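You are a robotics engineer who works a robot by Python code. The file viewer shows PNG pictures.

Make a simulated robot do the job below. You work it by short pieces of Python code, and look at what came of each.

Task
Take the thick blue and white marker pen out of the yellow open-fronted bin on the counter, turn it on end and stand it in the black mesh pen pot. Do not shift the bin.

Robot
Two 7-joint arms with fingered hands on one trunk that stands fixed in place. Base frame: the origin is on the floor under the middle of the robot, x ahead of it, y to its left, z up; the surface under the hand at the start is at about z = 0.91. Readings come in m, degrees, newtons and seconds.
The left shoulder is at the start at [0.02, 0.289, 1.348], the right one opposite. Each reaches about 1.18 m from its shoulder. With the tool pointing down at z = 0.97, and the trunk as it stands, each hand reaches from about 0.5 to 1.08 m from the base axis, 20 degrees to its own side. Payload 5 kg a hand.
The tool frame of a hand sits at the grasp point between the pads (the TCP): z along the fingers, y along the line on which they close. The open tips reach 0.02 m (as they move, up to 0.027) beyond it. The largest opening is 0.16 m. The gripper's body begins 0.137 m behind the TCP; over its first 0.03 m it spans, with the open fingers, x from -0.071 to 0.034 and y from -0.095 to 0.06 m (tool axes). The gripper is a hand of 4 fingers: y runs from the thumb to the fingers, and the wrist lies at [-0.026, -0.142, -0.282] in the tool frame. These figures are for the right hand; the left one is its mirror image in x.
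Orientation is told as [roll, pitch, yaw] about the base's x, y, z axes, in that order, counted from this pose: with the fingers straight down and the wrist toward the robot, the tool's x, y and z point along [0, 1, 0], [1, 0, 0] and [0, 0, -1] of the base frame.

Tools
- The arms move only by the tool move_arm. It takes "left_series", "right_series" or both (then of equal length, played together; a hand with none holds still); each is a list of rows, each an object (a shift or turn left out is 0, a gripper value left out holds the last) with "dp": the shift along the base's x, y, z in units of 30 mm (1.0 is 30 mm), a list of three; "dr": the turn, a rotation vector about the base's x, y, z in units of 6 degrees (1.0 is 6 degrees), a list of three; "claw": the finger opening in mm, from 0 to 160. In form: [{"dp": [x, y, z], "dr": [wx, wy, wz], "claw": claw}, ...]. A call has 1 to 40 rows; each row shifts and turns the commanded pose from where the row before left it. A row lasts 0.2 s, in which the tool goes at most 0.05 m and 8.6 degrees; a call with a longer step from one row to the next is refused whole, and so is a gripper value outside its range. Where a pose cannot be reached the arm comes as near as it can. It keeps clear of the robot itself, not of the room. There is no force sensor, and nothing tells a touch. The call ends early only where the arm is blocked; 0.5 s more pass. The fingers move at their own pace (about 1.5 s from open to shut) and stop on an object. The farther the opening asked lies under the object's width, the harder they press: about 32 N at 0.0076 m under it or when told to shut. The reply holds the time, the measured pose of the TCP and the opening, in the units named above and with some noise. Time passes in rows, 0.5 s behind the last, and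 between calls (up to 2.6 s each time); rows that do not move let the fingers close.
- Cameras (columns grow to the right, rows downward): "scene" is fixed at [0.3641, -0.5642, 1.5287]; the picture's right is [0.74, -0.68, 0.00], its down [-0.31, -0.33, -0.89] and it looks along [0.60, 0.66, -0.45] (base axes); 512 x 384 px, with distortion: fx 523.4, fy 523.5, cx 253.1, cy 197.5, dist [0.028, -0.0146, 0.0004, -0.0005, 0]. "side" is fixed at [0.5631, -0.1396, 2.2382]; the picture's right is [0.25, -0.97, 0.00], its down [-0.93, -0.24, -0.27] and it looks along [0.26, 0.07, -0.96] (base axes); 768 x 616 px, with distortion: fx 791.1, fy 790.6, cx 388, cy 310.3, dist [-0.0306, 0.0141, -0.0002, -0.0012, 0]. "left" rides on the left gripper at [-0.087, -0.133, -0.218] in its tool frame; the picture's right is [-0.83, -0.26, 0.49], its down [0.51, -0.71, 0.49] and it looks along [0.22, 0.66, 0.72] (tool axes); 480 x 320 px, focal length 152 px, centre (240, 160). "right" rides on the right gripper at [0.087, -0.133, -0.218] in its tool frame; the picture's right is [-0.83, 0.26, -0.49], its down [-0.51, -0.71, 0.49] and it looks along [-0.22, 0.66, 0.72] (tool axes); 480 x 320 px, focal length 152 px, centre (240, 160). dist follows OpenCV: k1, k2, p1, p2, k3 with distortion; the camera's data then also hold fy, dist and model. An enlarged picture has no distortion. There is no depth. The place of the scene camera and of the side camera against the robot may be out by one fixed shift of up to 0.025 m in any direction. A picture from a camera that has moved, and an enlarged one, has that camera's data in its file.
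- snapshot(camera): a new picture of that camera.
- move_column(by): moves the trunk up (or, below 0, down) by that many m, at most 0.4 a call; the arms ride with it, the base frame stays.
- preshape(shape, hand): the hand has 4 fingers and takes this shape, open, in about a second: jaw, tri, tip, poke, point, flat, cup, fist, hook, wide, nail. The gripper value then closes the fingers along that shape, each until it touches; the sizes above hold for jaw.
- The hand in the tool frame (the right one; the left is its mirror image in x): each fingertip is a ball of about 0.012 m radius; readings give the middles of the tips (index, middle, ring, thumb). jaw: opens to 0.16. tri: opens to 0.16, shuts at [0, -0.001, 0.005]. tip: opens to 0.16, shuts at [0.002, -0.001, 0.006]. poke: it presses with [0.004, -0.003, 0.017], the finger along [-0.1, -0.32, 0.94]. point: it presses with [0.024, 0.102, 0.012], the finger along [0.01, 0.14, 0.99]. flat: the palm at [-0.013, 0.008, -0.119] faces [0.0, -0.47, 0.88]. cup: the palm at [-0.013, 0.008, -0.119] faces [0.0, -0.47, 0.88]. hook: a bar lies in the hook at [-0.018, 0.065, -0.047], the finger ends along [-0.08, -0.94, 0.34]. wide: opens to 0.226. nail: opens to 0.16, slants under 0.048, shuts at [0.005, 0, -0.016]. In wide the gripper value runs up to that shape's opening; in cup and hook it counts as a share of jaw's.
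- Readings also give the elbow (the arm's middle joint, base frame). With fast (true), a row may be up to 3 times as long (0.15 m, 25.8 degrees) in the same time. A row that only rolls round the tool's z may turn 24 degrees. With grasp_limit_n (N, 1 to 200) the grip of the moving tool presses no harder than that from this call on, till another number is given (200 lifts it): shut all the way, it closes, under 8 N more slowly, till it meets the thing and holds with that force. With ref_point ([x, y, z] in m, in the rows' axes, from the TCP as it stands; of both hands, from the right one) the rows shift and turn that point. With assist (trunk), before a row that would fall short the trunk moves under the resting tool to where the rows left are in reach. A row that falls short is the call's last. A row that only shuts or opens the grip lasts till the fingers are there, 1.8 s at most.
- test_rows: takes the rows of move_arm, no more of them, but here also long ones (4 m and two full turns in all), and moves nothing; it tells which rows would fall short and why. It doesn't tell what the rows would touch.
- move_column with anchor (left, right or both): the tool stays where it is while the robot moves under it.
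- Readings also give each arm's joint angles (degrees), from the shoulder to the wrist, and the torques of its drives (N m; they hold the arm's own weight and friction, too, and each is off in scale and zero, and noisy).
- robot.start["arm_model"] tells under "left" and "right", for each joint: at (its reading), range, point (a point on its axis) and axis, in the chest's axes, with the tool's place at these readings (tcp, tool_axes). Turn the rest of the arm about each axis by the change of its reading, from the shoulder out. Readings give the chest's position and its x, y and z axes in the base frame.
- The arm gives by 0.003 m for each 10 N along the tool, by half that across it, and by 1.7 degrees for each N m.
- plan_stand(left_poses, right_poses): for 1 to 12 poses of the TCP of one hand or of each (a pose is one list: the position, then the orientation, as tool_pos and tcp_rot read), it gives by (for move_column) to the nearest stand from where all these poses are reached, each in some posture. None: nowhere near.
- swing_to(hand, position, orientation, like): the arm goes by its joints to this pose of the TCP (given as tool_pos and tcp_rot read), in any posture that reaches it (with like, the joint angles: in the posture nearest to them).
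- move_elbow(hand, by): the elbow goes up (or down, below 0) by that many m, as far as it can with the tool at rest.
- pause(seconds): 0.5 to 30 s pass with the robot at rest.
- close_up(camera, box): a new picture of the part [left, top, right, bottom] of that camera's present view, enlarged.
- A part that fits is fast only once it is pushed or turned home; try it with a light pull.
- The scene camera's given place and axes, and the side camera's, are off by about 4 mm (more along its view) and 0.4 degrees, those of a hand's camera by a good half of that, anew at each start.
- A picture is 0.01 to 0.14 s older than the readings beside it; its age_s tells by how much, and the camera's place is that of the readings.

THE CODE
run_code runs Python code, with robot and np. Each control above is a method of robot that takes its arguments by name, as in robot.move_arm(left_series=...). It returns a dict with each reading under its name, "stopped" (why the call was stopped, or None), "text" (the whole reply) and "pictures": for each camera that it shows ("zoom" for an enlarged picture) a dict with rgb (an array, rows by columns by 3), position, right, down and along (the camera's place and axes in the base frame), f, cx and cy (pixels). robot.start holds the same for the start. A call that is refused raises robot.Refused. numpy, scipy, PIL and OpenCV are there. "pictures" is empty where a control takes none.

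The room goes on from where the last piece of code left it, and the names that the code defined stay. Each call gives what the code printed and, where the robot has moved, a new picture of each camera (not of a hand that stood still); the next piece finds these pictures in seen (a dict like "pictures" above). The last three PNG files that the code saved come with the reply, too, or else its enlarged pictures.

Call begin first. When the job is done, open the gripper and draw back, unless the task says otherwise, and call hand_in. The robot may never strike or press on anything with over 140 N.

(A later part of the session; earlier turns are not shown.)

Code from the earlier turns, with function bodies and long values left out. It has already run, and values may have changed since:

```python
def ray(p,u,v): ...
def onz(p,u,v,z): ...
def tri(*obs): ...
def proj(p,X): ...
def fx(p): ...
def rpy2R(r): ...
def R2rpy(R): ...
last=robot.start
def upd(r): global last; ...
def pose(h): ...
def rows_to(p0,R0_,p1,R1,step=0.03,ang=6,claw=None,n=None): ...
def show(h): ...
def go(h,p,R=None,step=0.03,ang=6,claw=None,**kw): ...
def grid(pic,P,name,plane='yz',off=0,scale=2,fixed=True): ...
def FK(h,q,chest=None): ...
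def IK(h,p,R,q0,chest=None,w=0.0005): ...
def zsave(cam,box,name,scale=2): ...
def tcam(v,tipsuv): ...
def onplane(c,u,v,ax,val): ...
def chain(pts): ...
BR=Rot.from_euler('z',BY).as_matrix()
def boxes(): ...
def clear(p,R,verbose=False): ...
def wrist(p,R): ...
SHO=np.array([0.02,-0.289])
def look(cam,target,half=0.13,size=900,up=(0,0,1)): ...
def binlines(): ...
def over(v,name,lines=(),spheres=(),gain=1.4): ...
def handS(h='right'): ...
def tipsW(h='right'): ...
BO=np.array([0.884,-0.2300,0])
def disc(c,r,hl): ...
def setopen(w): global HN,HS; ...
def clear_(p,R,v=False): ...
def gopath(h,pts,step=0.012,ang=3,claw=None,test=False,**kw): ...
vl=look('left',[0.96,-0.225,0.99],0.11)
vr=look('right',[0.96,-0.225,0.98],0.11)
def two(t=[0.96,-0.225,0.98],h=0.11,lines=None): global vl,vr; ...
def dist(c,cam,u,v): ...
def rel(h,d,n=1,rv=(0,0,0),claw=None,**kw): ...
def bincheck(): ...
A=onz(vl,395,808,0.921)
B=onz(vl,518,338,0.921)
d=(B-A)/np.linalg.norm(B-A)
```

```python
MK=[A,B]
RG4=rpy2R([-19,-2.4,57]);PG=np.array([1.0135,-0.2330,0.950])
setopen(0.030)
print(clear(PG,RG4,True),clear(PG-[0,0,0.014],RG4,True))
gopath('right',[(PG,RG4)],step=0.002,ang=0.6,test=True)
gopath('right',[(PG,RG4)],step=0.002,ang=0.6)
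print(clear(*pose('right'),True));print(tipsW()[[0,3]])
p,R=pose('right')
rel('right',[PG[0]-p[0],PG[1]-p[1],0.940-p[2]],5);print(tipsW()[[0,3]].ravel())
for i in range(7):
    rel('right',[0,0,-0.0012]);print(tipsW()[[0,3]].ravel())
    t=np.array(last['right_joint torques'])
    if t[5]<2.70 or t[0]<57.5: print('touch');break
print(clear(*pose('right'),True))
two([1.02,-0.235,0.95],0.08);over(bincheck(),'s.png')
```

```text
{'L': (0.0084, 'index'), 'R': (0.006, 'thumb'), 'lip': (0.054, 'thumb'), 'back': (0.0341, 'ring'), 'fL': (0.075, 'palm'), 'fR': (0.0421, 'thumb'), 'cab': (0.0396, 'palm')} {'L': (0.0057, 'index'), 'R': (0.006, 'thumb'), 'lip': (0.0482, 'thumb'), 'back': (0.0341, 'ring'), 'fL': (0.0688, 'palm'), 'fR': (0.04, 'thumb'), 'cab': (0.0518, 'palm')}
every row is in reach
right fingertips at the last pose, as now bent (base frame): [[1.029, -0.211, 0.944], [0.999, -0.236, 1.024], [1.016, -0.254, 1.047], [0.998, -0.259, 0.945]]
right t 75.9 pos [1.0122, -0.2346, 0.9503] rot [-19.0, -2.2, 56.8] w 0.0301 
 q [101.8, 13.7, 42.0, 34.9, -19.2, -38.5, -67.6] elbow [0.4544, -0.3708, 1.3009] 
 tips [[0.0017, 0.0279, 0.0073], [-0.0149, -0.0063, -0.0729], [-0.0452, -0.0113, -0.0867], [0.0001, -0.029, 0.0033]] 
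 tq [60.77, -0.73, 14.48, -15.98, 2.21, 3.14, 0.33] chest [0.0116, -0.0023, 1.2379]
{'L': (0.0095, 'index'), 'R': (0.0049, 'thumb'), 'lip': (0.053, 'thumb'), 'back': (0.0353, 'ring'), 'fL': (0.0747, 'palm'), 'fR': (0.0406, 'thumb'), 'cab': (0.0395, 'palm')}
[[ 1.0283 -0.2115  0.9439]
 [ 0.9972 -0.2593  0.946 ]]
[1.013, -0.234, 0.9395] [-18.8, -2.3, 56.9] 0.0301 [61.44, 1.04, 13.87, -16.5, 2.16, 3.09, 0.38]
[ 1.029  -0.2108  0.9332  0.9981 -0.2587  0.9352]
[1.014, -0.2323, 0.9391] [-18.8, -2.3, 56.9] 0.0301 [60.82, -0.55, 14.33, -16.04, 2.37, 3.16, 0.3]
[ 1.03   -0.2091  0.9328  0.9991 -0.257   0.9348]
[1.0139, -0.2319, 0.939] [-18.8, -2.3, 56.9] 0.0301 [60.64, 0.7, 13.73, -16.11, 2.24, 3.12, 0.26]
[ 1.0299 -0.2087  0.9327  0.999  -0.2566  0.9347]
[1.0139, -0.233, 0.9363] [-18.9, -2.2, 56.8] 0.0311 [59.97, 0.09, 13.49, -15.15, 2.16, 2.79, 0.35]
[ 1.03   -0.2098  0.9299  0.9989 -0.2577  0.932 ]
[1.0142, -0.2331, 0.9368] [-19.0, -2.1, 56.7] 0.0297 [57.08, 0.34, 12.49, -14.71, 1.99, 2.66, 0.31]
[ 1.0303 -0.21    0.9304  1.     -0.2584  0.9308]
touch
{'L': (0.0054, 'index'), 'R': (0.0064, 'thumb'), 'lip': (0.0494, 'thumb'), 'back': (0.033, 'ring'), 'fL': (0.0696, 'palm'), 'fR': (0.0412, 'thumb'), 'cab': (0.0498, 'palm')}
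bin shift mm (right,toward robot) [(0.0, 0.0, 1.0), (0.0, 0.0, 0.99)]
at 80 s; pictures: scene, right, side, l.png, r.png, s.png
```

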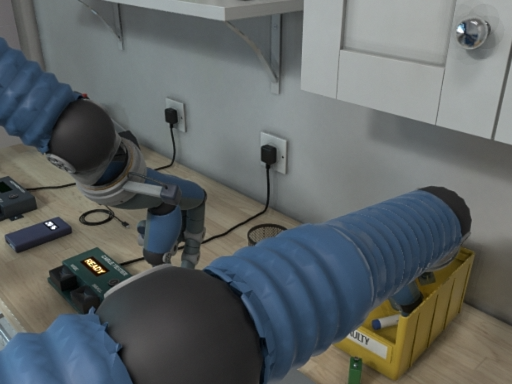

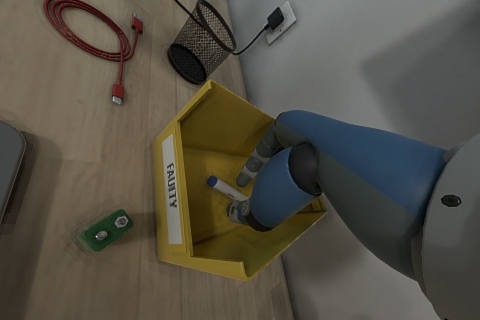

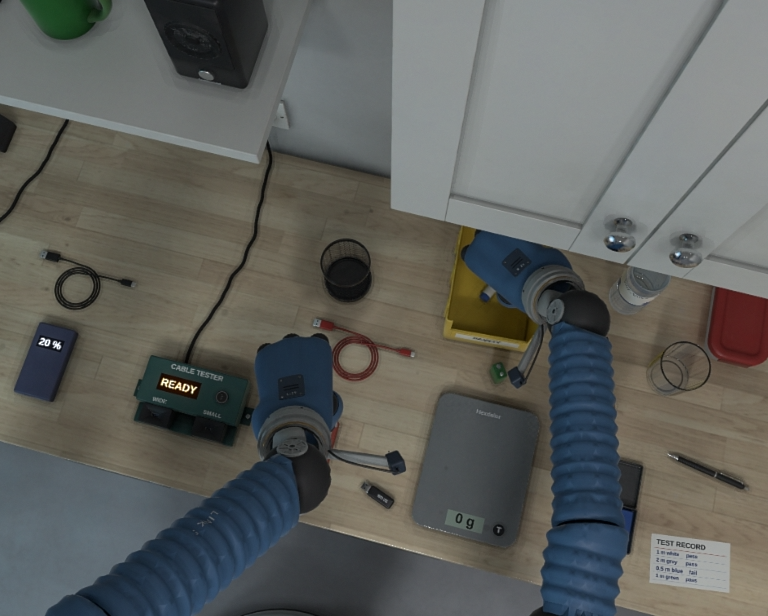

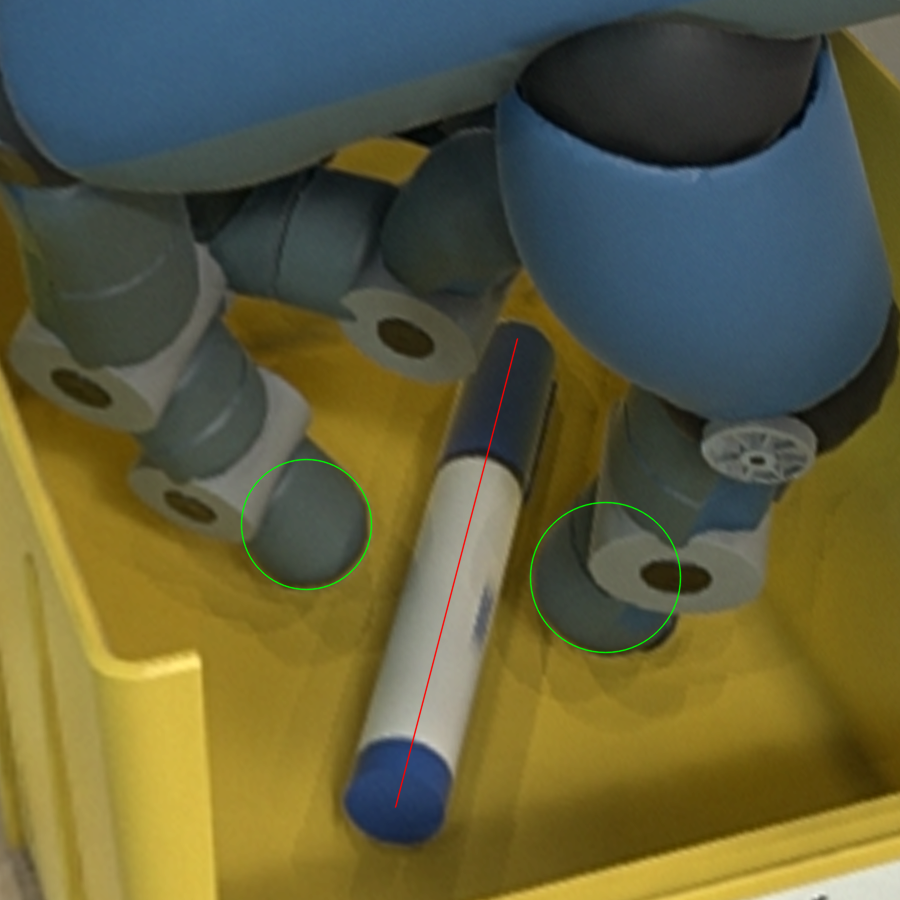

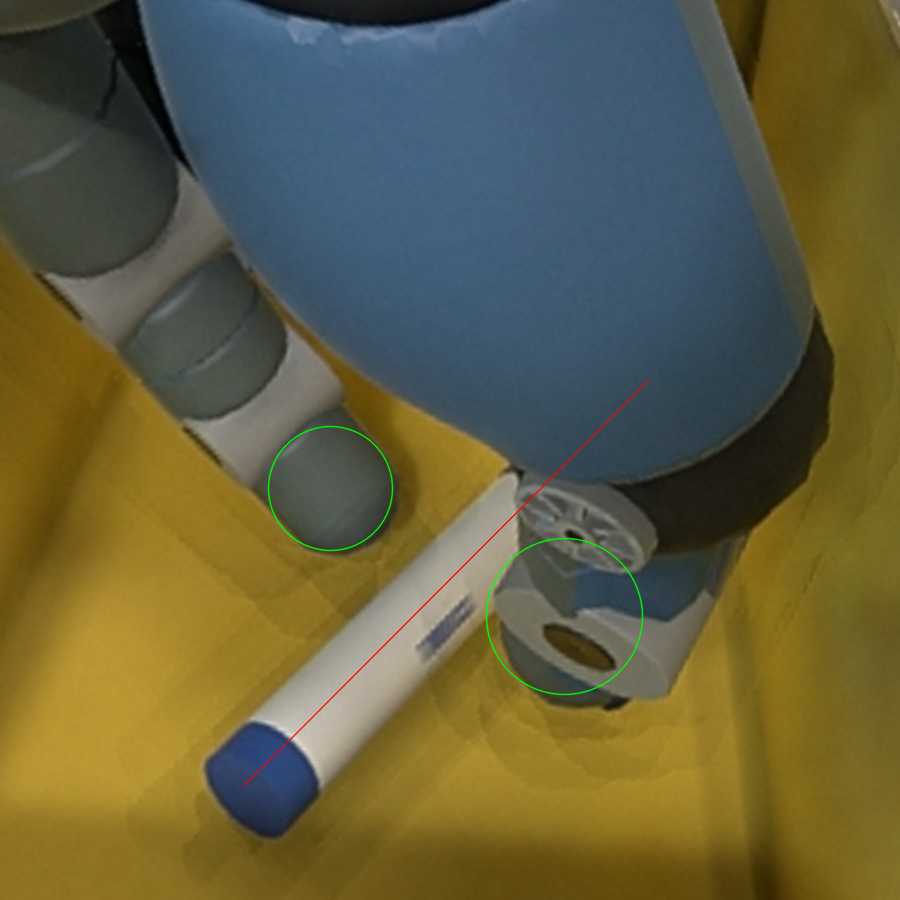

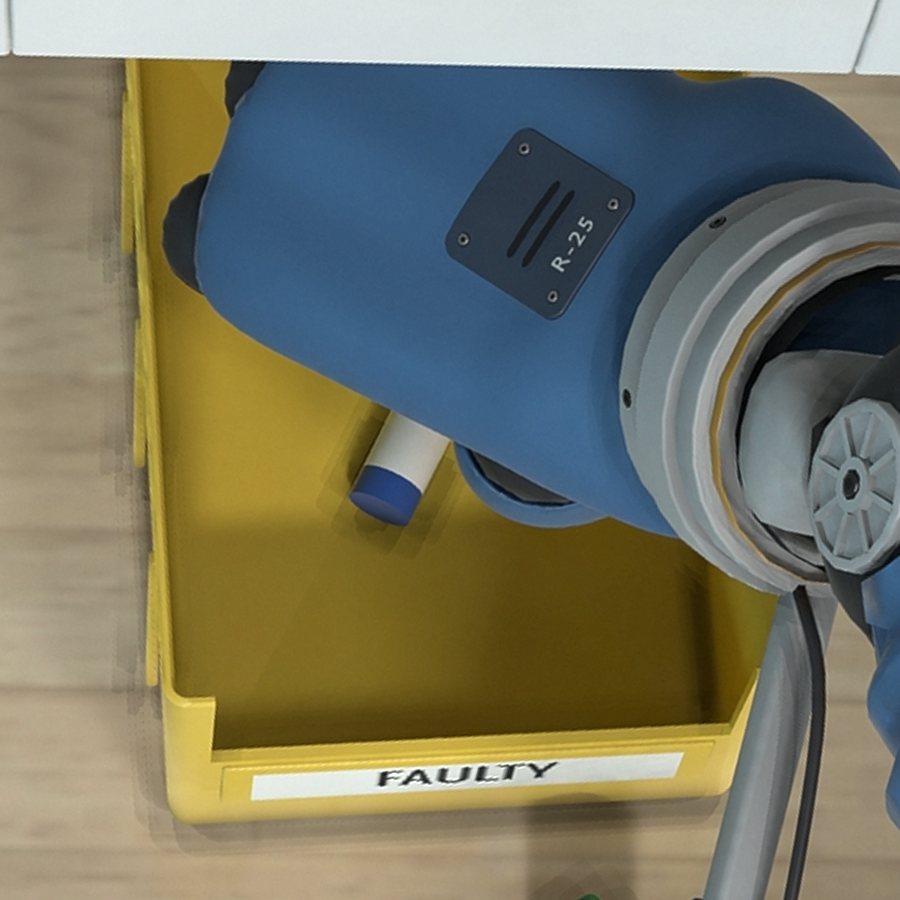

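```python
rel('right',[0,0,0.002]);print(tipsW()[[0,3]].ravel())
rel('right',[0,0,0],claw=20,grasp_limit_n=5);print(tipsW()[[0,3]].ravel())
bincheck()
for i in range(4):
    rel('right',[0,0,-0.001]);print(tipsW()[[0,3]].ravel())
    t=np.array(last['right_joint torques'])
    if t[5]<2.78 or t[0]<58: print('touch');break
setopen(0.02)
two([1.02,-0.235,0.95],0.08);bincheck()
```

```text
[1.0141, -0.2331, 0.9368] [-19.0, -2.1, 56.8] 0.0294 [58.95, 0.46, 13.54, -14.64, 2.13, 2.68, 0.39]
[ 1.0302 -0.21    0.9304  0.9999 -0.2585  0.9308]
[1.0136, -0.2328, 0.9367] [-18.8, -2.2, 56.7] 0.019 [59.87, -0.16, 13.43, -16.36, 2.14, 3.0, 0.35]
[ 1.025  -0.2138  0.9305  1.003  -0.252   0.9308]
bin shift mm (right,toward robot) [(0.0, 0.0, 1.0), (0.0, 0.0, 1.0)]
[1.0135, -0.2319, 0.9365] [-19.0, -2.2, 56.8] 0.0205 [58.89, -0.58, 13.03, -15.61, 2.08, 2.76, 0.33]
[ 1.0248 -0.2128  0.9303  1.0027 -0.2519  0.9319]
touch
bin shift mm (right,toward robot) [(0.0, 0.0, 1.0), (0.0, 0.0, 1.0)]
at 82 s; pictures: scene, right, side, l.png, r.png
```

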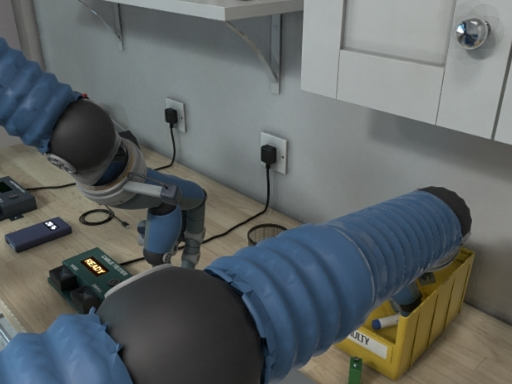

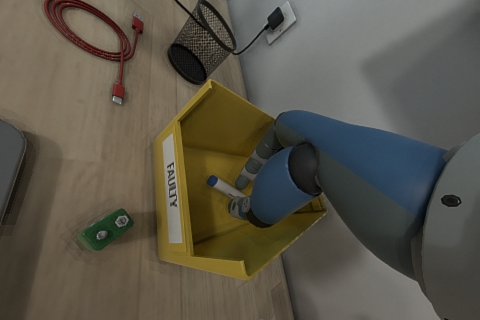

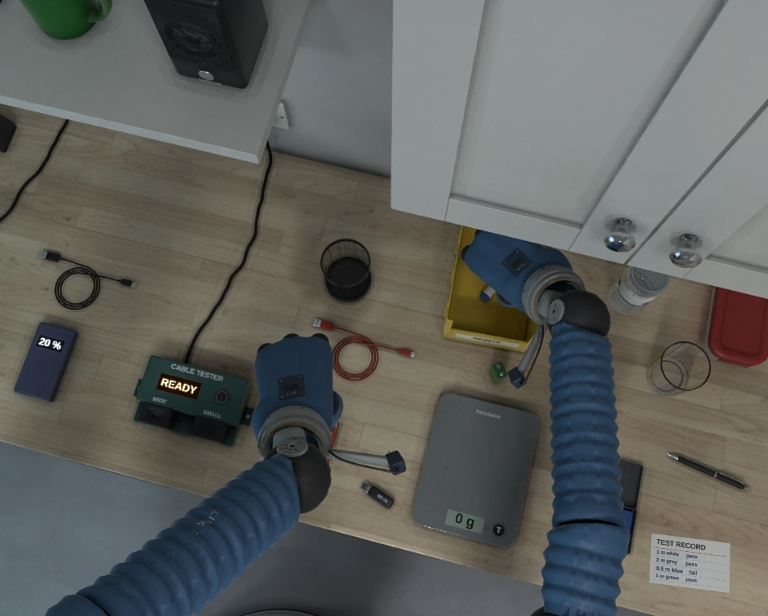

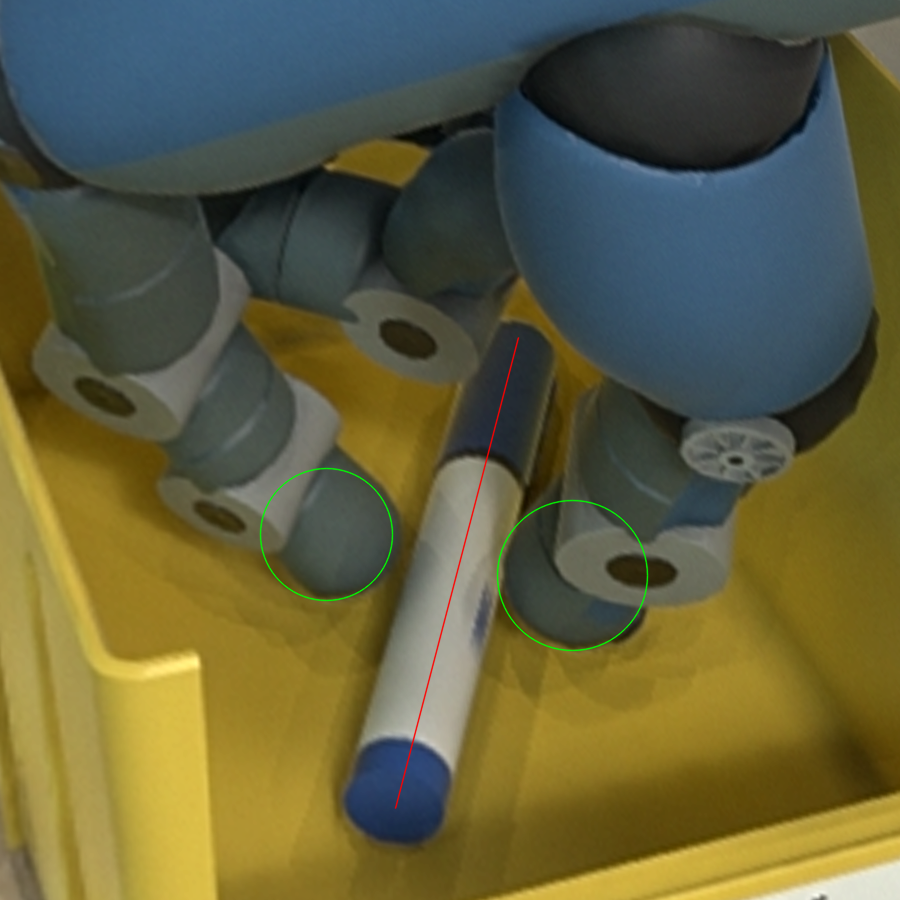

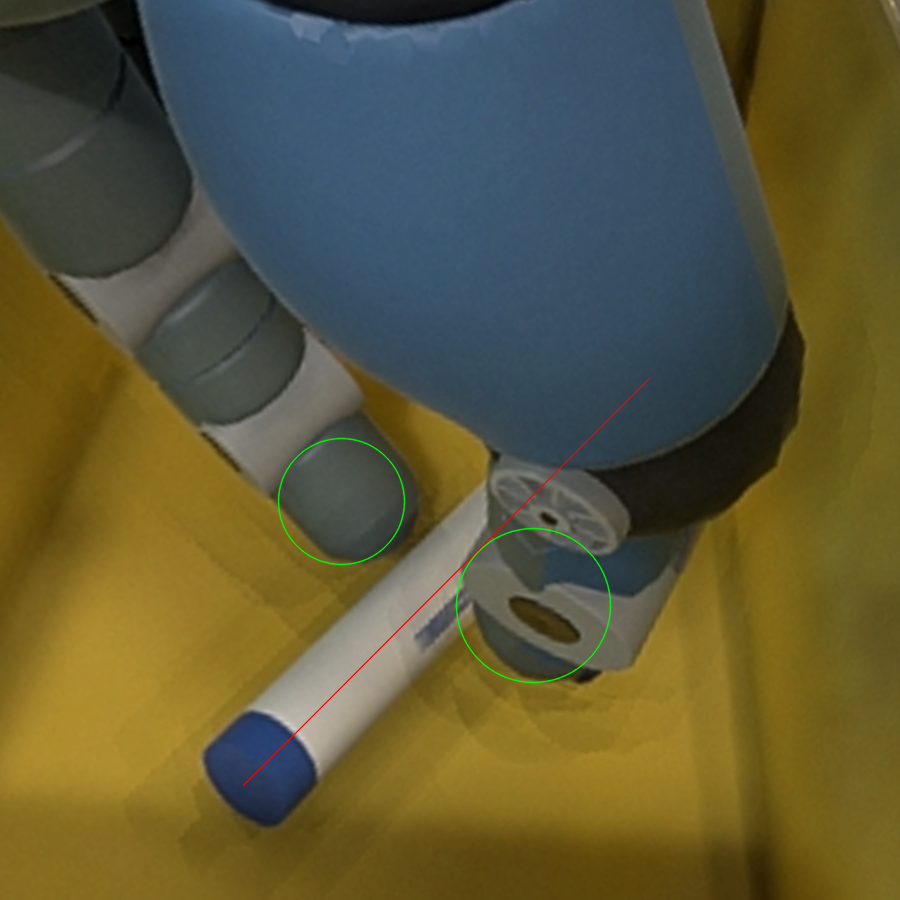

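```python
rel('right',[0,0,0],claw=0,grasp_limit_n=5);print(tipsW()[[0,3]].ravel(),last['right_fingertips'])
upd(robot.pause(seconds=0.5));print(last['right_grip_width'],tipsW()[[0,3]].ravel(),last['right_fingertips'])
setopen(0.014)
v0=look('left',[1.02,-0.235,0.95],0.08);over(v0,'l0.png',[MK]);bincheck()
rel('right',[0,0,0.009],3);print(tipsW()[[0,3]].ravel(),last['right_fingertips'])
two([1.02,-0.235,0.95],0.08);bincheck()
```

```text
[1.0135, -0.2316, 0.936] [-19.0, -2.2, 56.9] 0.0105 [59.03, 0.76, 13.6, -15.34, 2.2, 2.8, 0.28]
[ 1.0219 -0.218   0.9285  1.0043 -0.2489  0.932 ] [[0.003, 0.0157, 0.0075], [-0.016, -0.0059, -0.0791], [-0.0451, -0.0113, -0.0912], [-0.0006, -0.0196, 0.0036]]
0.0094 [ 1.0214 -0.2191  0.9297  1.005  -0.2494  0.9319] [[0.0025, 0.0143, 0.0067], [-0.0146, -0.0059, -0.0857], [-0.0447, -0.0097, -0.0975], [-0.0013, -0.0199, 0.0043]]
bin shift mm (right,toward robot) [(0.0, 0.0, 1.0), (0.0, 0.0, 1.0)]
[1.014, -0.232, 0.945] [-19.0, -2.2, 56.9] 0.007 [60.07, -0.86, 13.55, -16.38, 2.31, 3.04, 0.24]
[ 1.0234 -0.218   0.9376  1.005  -0.2483  0.9397] [[0.0024, 0.0166, 0.0077], [-0.0153, -0.0054, -0.0856], [-0.0449, -0.0093, -0.0971], [0.0002, -0.0187, 0.0048]]
bin shift mm (right,toward robot) [(0.0, 0.0, 1.0), (0.0, 0.0, 0.99)]
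at 85 s; pictures: scene, right, side, l0.png, l.png, r.png
```

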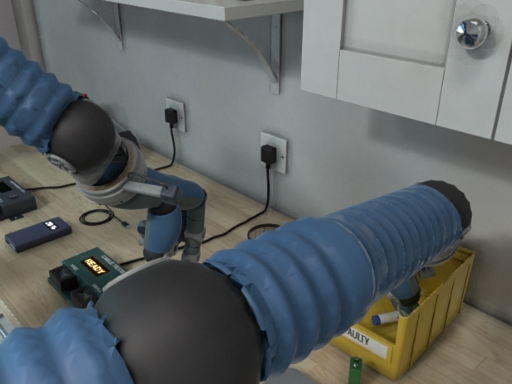

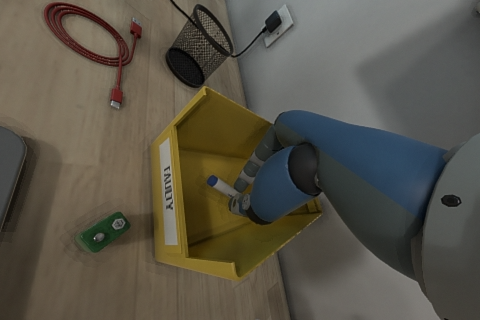

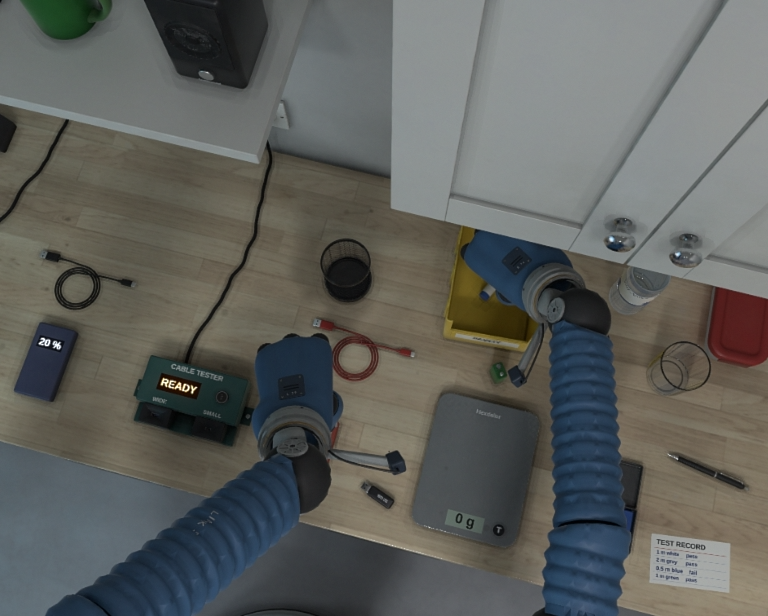

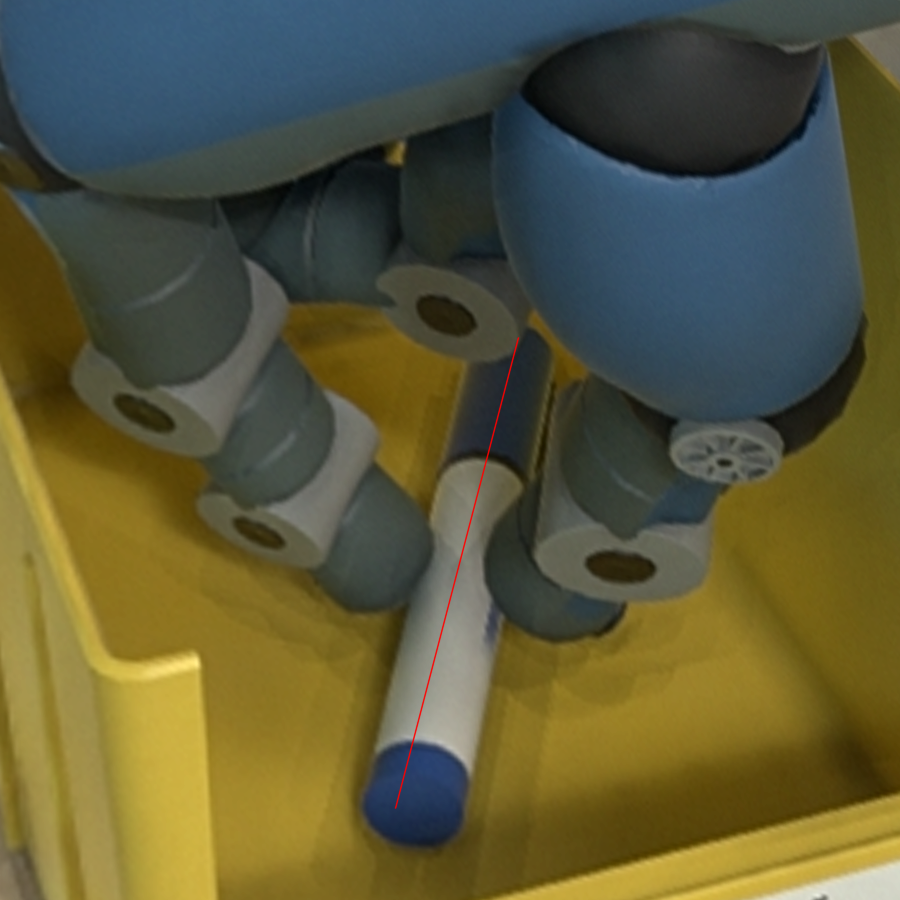

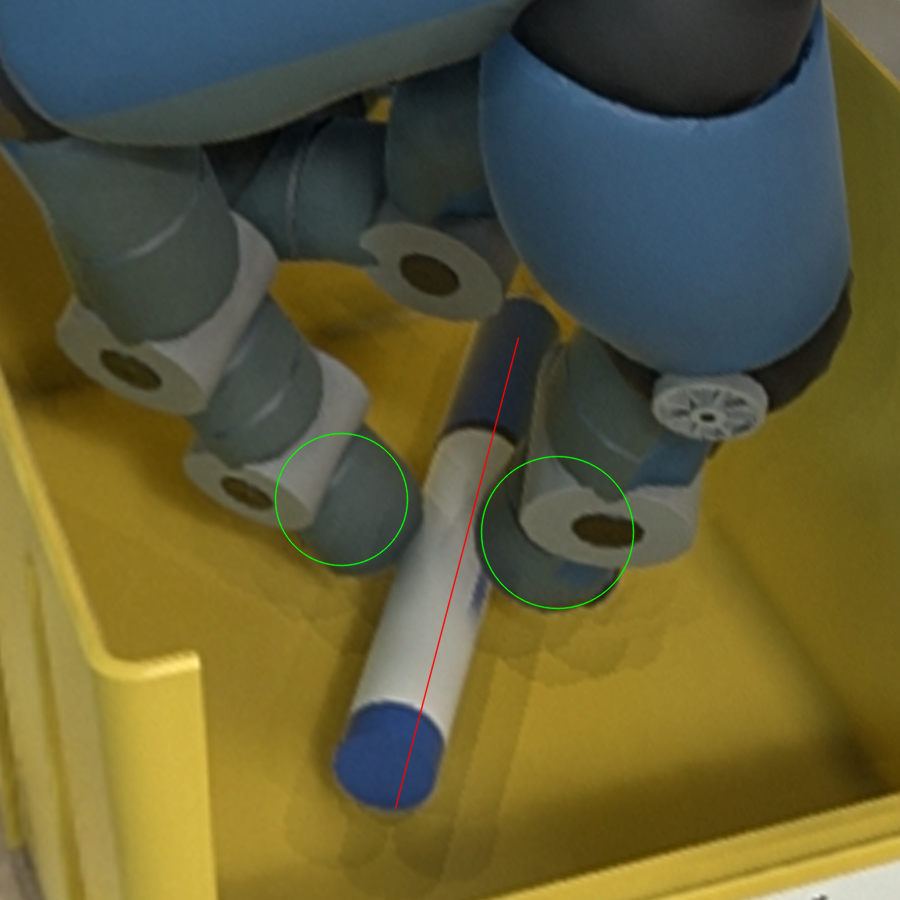

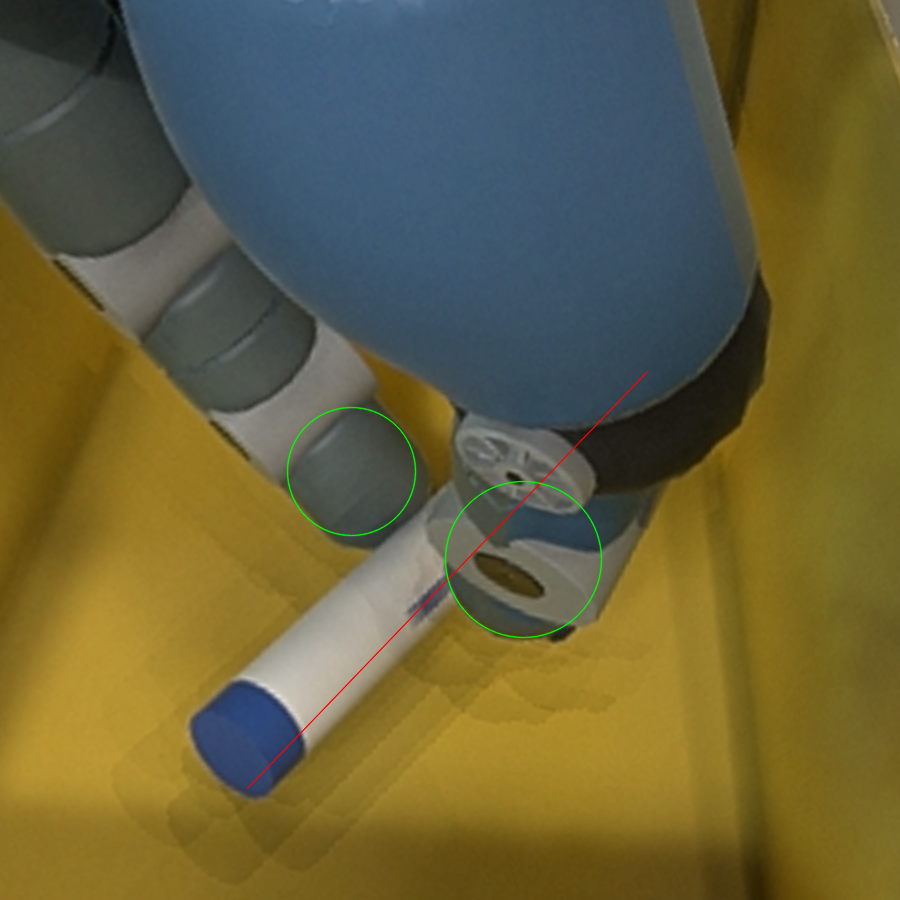

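```python
def gap():
    t=np.array(last['right_fingertips']);return round(float(np.linalg.norm(t[0]-t[3])),4)
vl_old,vr_old=vl,vr
for i in range(4):
    upd(robot.pause(seconds=2));print(last['time'],last['right_grip_width'],gap(),last['right_fingertips'][0],last['right_fingertips'][3])
two([1.02,-0.235,0.95],0.08)
```

```text
86.8 0.0074 0.0355 [0.0024, 0.0166, 0.0077] [0.0002, -0.0187, 0.0048]
88.8 0.0074 0.0357 [0.0024, 0.0166, 0.0077] [-0.001, -0.0189, 0.0055]
90.8 0.0074 0.0357 [0.0024, 0.0166, 0.0077] [-0.001, -0.0189, 0.0055]
92.8 0.0081 0.0361 [0.0024, 0.0166, 0.0077] [-0.0001, -0.0192, 0.0042]
at 93 s; pictures: scene, side, l.png, r.png
```

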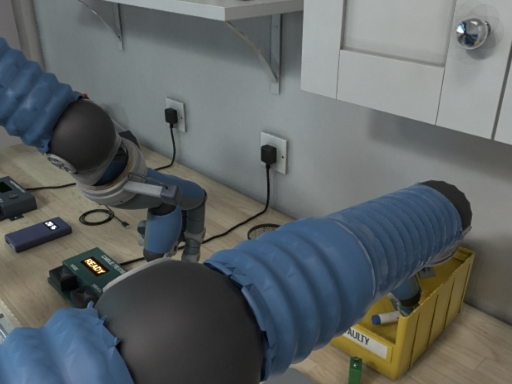

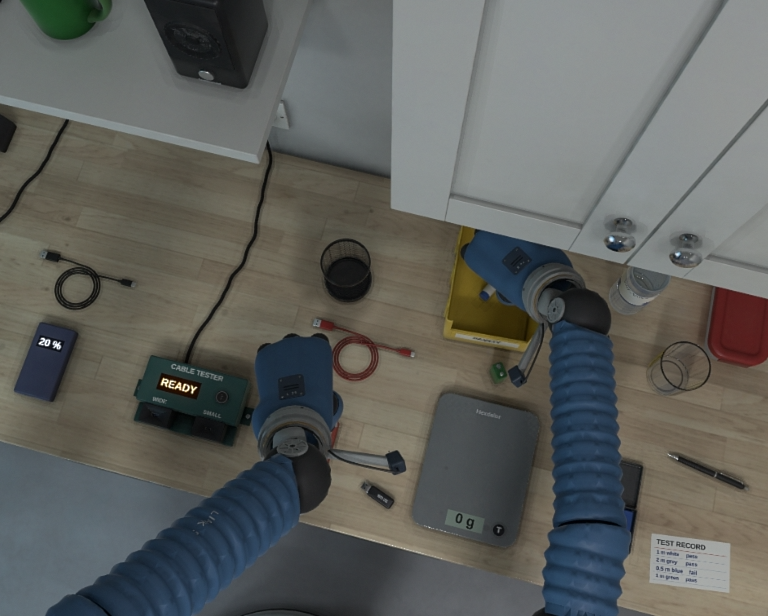

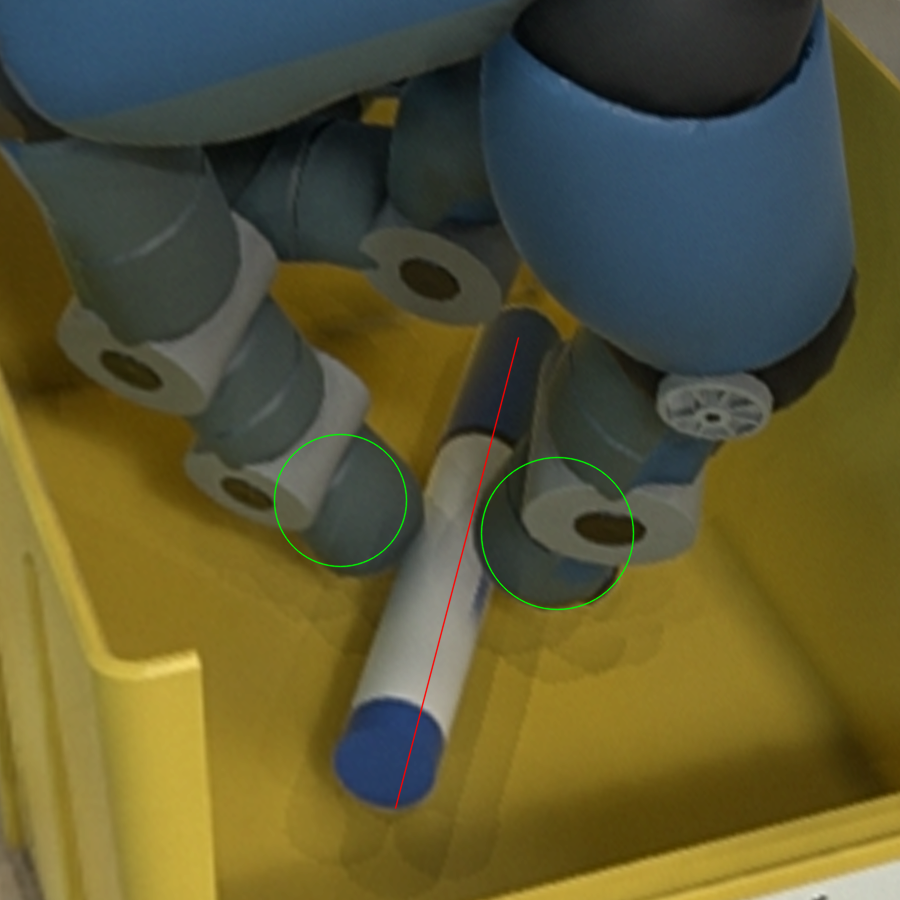

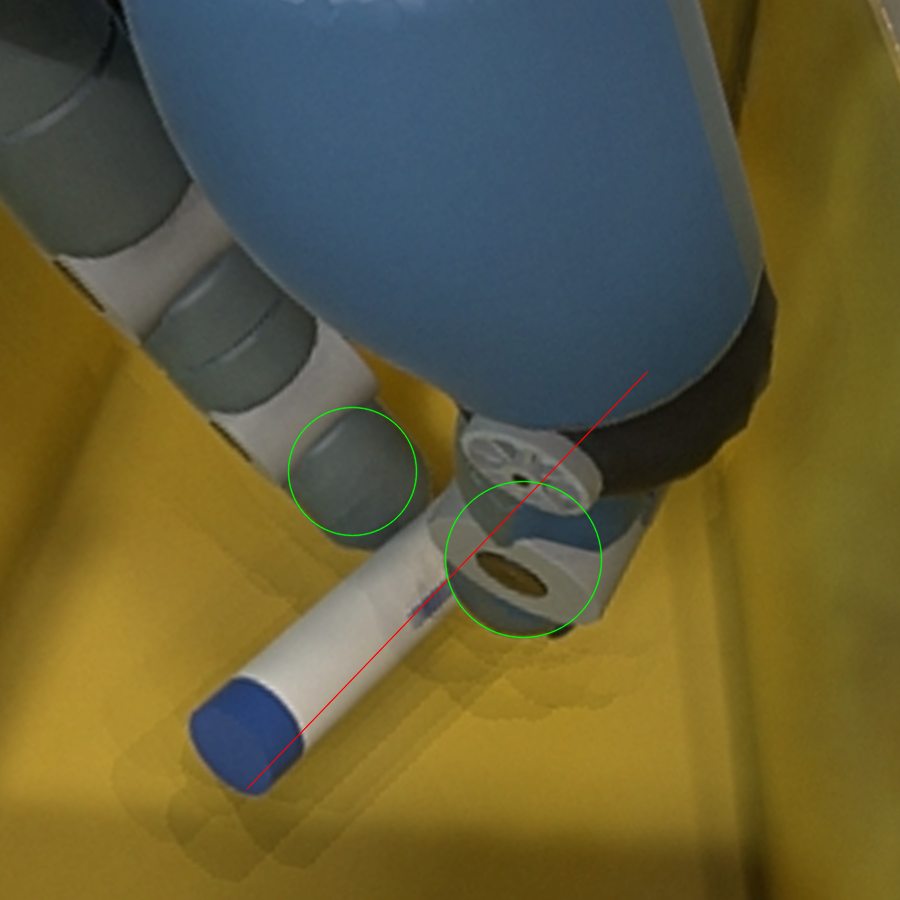

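```python
setopen(0.012)
p0,Rc=pose('right')
RU=rpy2R([-19,-4,58])
path=[([1.010,-0.2305,0.965],rpy2R([-19,-3,57])),([0.998,-0.228,1.0],RU),([0.975,-0.226,1.04],RU),([0.94,-0.222,1.085],RU)]
# marker in tool frame
mA=Rc.T@(np.array([0.9645,-0.209,0.931])-p0); mB=Rc.T@(np.array([1.089,-0.273,0.927])-p0);print(mA,mB)
for p,R in [(p0,Rc)]+path:
    p=np.array(p);print(p,{k:v for k,v in clear(p,R,True).items() if v[0]<0.05},'far end',(p+R@mB-BO)@BR)
gopath('right',path,step=0.006,ang=0.5,test=True)
gopath('right',path[:2],step=0.006,ang=0.5);print(gap())
two([1.01,-0.235,0.99],0.09,lines=[]);bincheck()
```

```text
[ 0.0555 -0.0084 -0.0048] [-0.0747  0.006   0.0446]
[ 1.0141 -0.232   0.9448] {'L': (0.0063, 'index'), 'R': (0.0105, 'thumb'), 'back': (0.0331, 'ring'), 'fR': (0.0444, 'thumb'), 'cab': (0.0428, 'palm')} far end [ 0.2013 -0.0579  0.927 ]
[ 1.01   -0.2305  0.965 ] {'L': (0.0118, 'index'), 'R': (0.0114, 'thumb'), 'back': (0.0389, 'ring'), 'fR': (0.0449, 'thumb'), 'cab': (0.0317, 'palm')} far end [ 0.1977 -0.0557  0.9474]
[ 0.998 -0.228  1.   ] {'L': (0.0153, 'iPIP'), 'R': (0.0196, 'thumb'), 'fR': (0.0457, 'thumb'), 'cab': (0.0216, 'palm')} far end [ 0.1868 -0.0508  0.9826]
[ 0.975 -0.226  1.04 ] {'L': (0.0362, 'index'), 'R': (0.0329, 'tIP'), 'cab': (0.0183, 'palm')} far end [ 0.164  -0.0471  1.0226]
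[ 0.94  -0.222  1.085] {'cab': (0.0138, 'palm')} far end [ 0.1294 -0.0406  1.0676]
every row is in reach
right fingertips at the last pose, as now bent (base frame): [[0.948, -0.207, 1.079], [0.922, -0.225, 1.169], [0.94, -0.242, 1.19], [0.931, -0.238, 1.08]]
right t 95.5 pos [0.9998, -0.2277, 1.0003] rot [-19.2, -4.1, 57.7] w 0.0081 
 q [107.8, 16.6, 41.4, 42.9, -18.8, -36.7, -66.5] elbow [0.4426, -0.3955, 1.3471] 
 tips [[0.0024, 0.0166, 0.0077], [-0.0155, -0.0064, -0.0839], [-0.0449, -0.009, -0.0952], [-0.0001, -0.0192, 0.0042]] 
 tq [58.91, -1.76, 16.82, -16.73, 2.38, 3.21, 0.34] chest [0.0114, -0.0024, 1.2379]
0.0361
bin shift mm (right,toward robot) [(0.0, 0.0, 1.0), (0.0, 0.0, 1.0)]
at 95 s; pictures: scene, right, side, l.png, r.png
```

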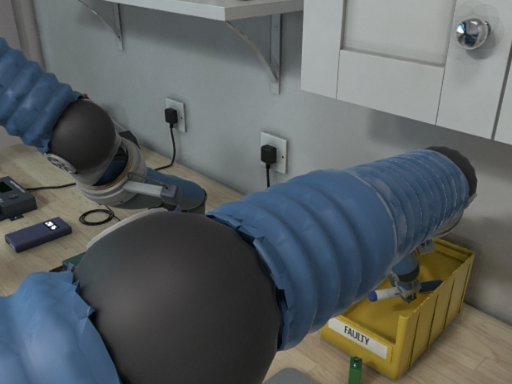

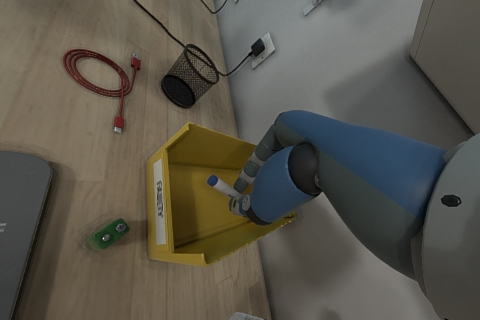

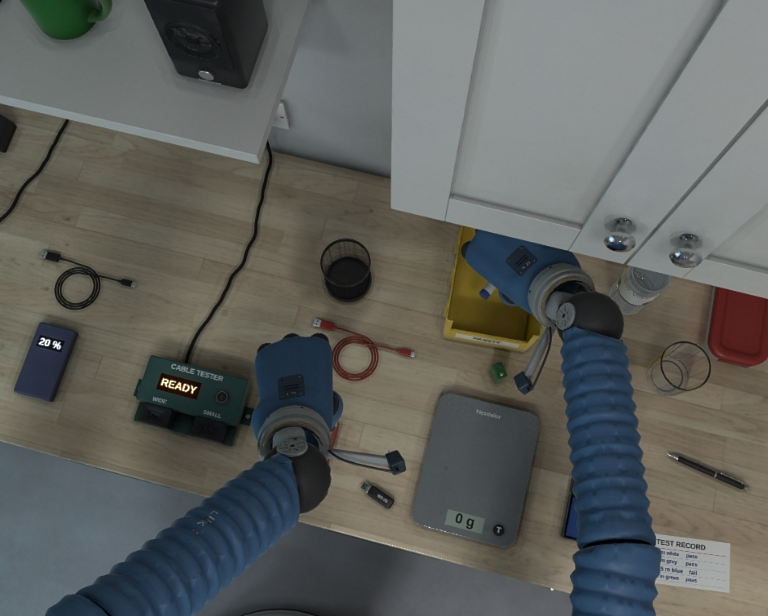

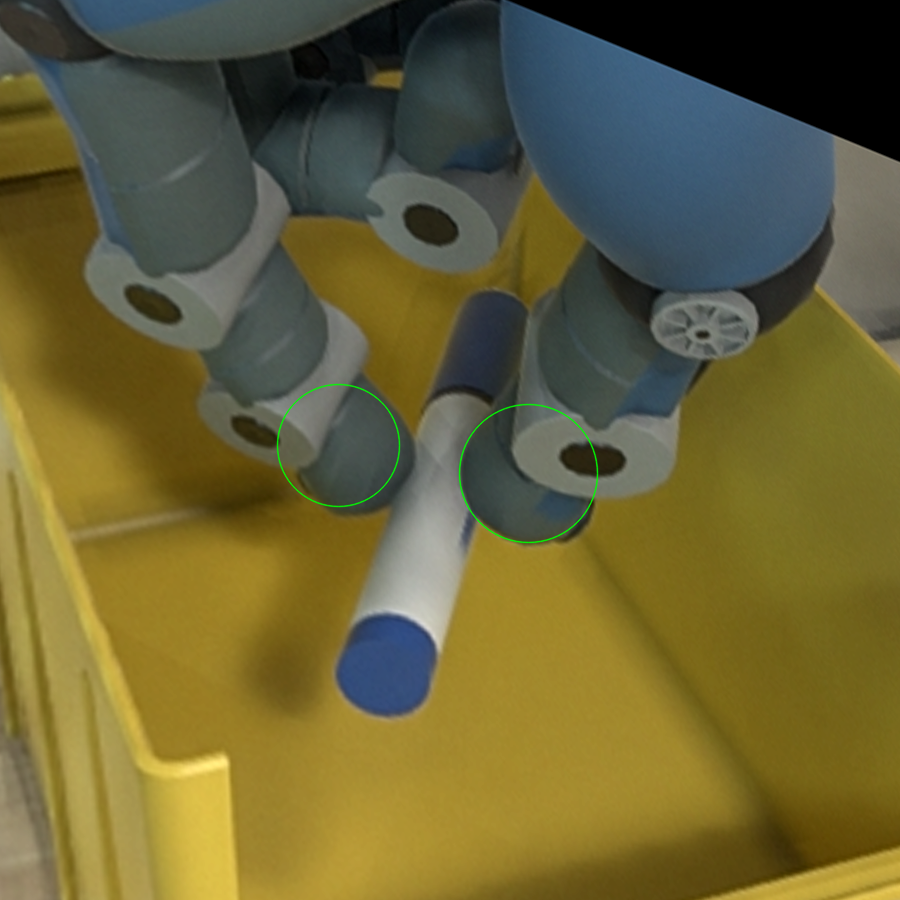

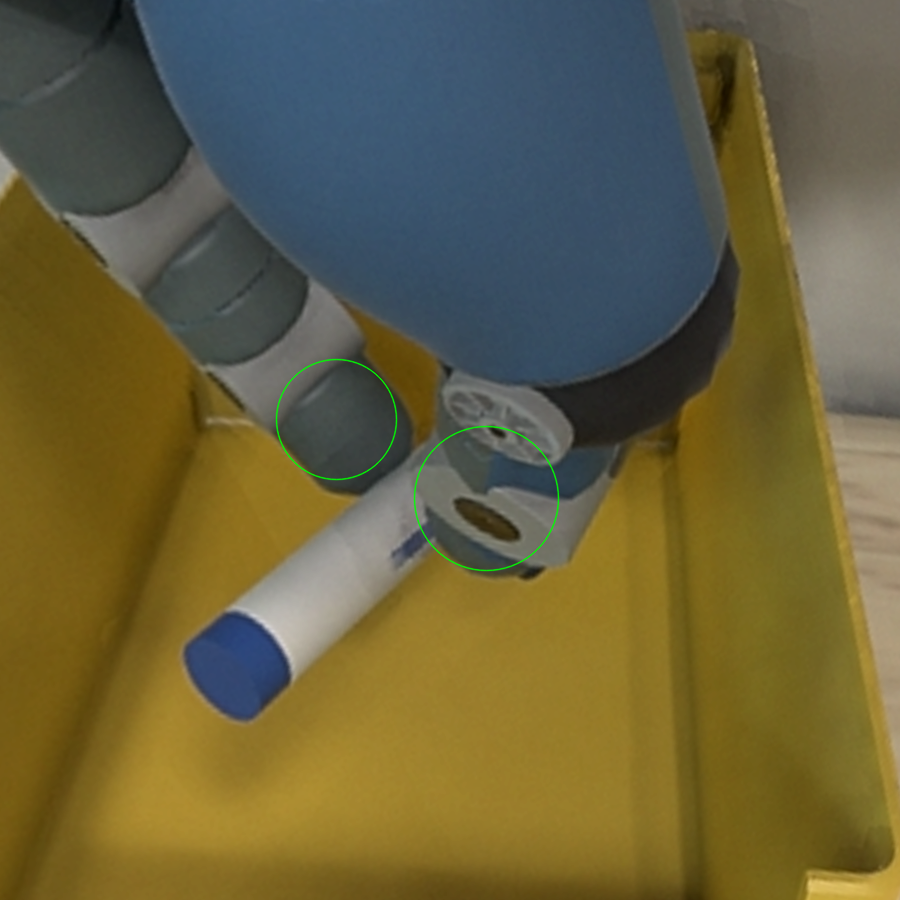

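```python
RU2=rpy2R([-22,-5,58])
path=[([0.965,-0.226,1.035],RU),([0.925,-0.222,1.075],RU2),([0.88,-0.22,1.10],RU2)]
for p,R in path:
    p=np.array(p);print(p,{k:v for k,v in clear(p,R,True).items() if v[0]<0.06},'ends',(p+R@mA-BO)@BR,(p+R@mB-BO)@BR)
gopath('right',path,step=0.008,ang=0.8);print(gap());bincheck()
lp=[([0.72,0.10,1.10],rpy2R([0,0,15])),([0.80,0.30,1.10],rpy2R([0,0,-10])),([0.87,0.33,1.06],rpy2R([0,0,-15]))]
gopath('left',lp,step=0.03,ang=5,test=True)
gopath('left',lp,step=0.03,ang=5);print(gap())
```

```text
[ 0.965 -0.226  1.035] {'L': (0.0329, 'index'), 'R': (0.0306, 'tIP'), 'fR': (0.0441, 'thumb'), 'cab': (0.0295, 'palm')} ends [0.033  0.024  1.0209] [ 0.1541 -0.0464  1.0176]
[ 0.925 -0.222  1.075] {'L': (0.05, 'index'), 'R': (0.0551, 'thumb'), 'fR': (0.0516, 'thumb'), 'cab': (0.0342, 'palm')} ends [-0.0056  0.0308  1.0579] [ 0.1151 -0.04    1.0622]
[ 0.88 -0.22  1.1 ] {'fL': (0.0575, 'index'), 'cab': (0.0288, 'palm')} ends [-0.0504  0.0361  1.0829] [ 0.0704 -0.0347  1.0872]
right t 100.4 pos [0.8781, -0.2219, 1.0992] rot [-21.8, -5.0, 58.2] w 0.0056 
 q [132.1, 25.2, 31.8, 80.1, -26.7, -22.4, -52.0] elbow [0.3445, -0.4633, 1.4904] 
 tips [[0.0024, 0.015, 0.0069], [-0.0154, -0.0053, -0.0891], [-0.0453, -0.0079, -0.1003], [0.0002, -0.0177, 0.0051]] 
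 tq [49.22, -4.7, 20.24, -16.94, 1.4, 3.95, 0.31] chest [0.0102, -0.0033, 1.2376]
0.0328
bin shift mm (right,toward robot) [(-9.8, 2.4, 0.57), (2.4, -9.8, 0.08)]
every row is in reach
left fingertips at the last pose, as now bent (base frame): [[0.892, 0.322, 1.056], [0.867, 0.347, 1.135], [0.869, 0.377, 1.149], [0.841, 0.338, 1.057]]
left t 104.6 pos [0.8661, 0.3301, 1.0609] rot [-0.3, 0.1, -14.7] w 0.027 
 q [127.8, 32.9, 36.5, 76.0, -57.8, -35.6, 11.5] elbow [0.3403, 0.514, 1.4519] 
 tips [[-0.0019, 0.0263, 0.0062], [0.0165, -0.0048, -0.0731], [0.0456, -0.0111, -0.0869], [0.0002, -0.0279, 0.0052]] 
 tq [48.34, -10.25, 18.06, -15.36, -0.58, 3.85, 0.43] chest [0.0113, 0.0006, 1.2372]
0.0328
at 105 s; pictures: scene, right, left, side, 216_zoom.png
```

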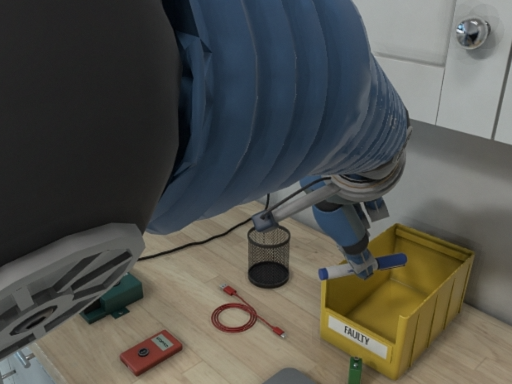

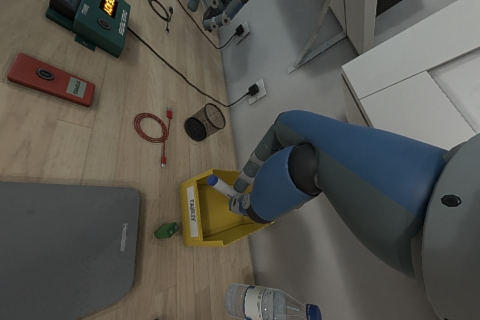

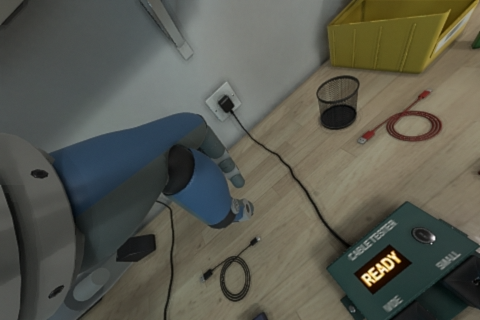

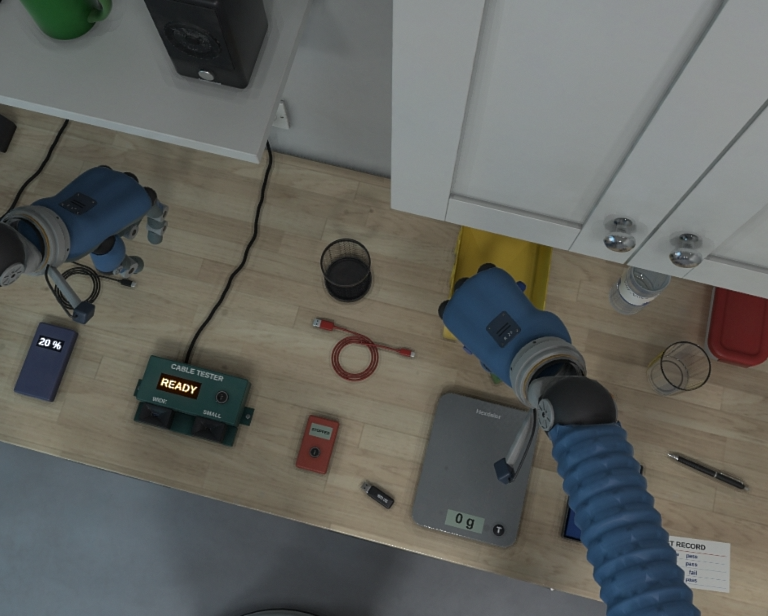

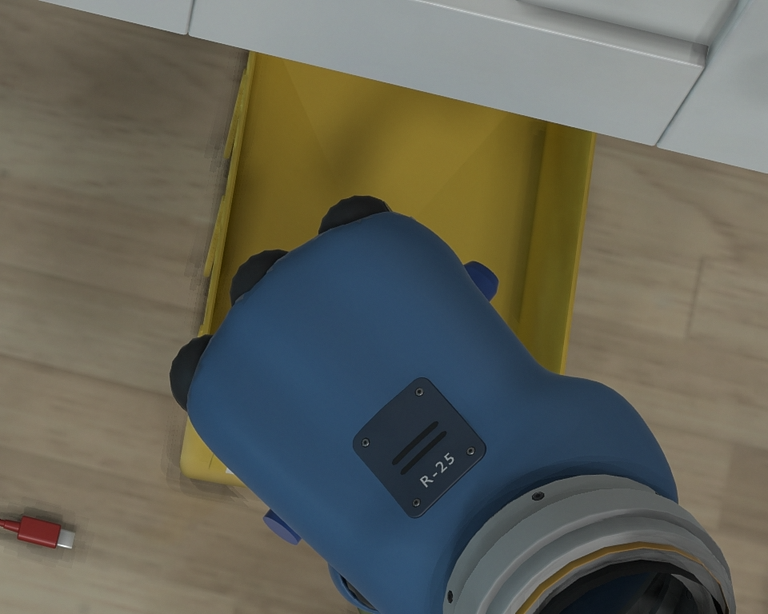

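```python
Pold=(np.array([0.9998,-0.2277,1.0003]),rpy2R([-19.2,-4.1,57.7]))
Xo,e=tri((vl,384,677),(vr,222,685));print('old rear, tool',Pold[1].T@(Xo-Pold[0]),e)
p,R=pose('right')
tgt=p+R@(Pold[1].T@(np.array([1.01,-0.235,0.99])-Pold[0]))
vr2=look('right',tgt,0.09,up=R@Pold[1].T@np.array([0,0,1.]));over(vr2,'r.png')
vc=look('scene',p,0.09);over(vc,'c.png',spheres=[[*t,0.012] for t in tipsW()[[0,3]]])
```

```text
old rear, tool [ 0.0576 -0.0102 -0.0056] [0.0011, 0.0011]
at 105 s; pictures: r.png, c.png
```

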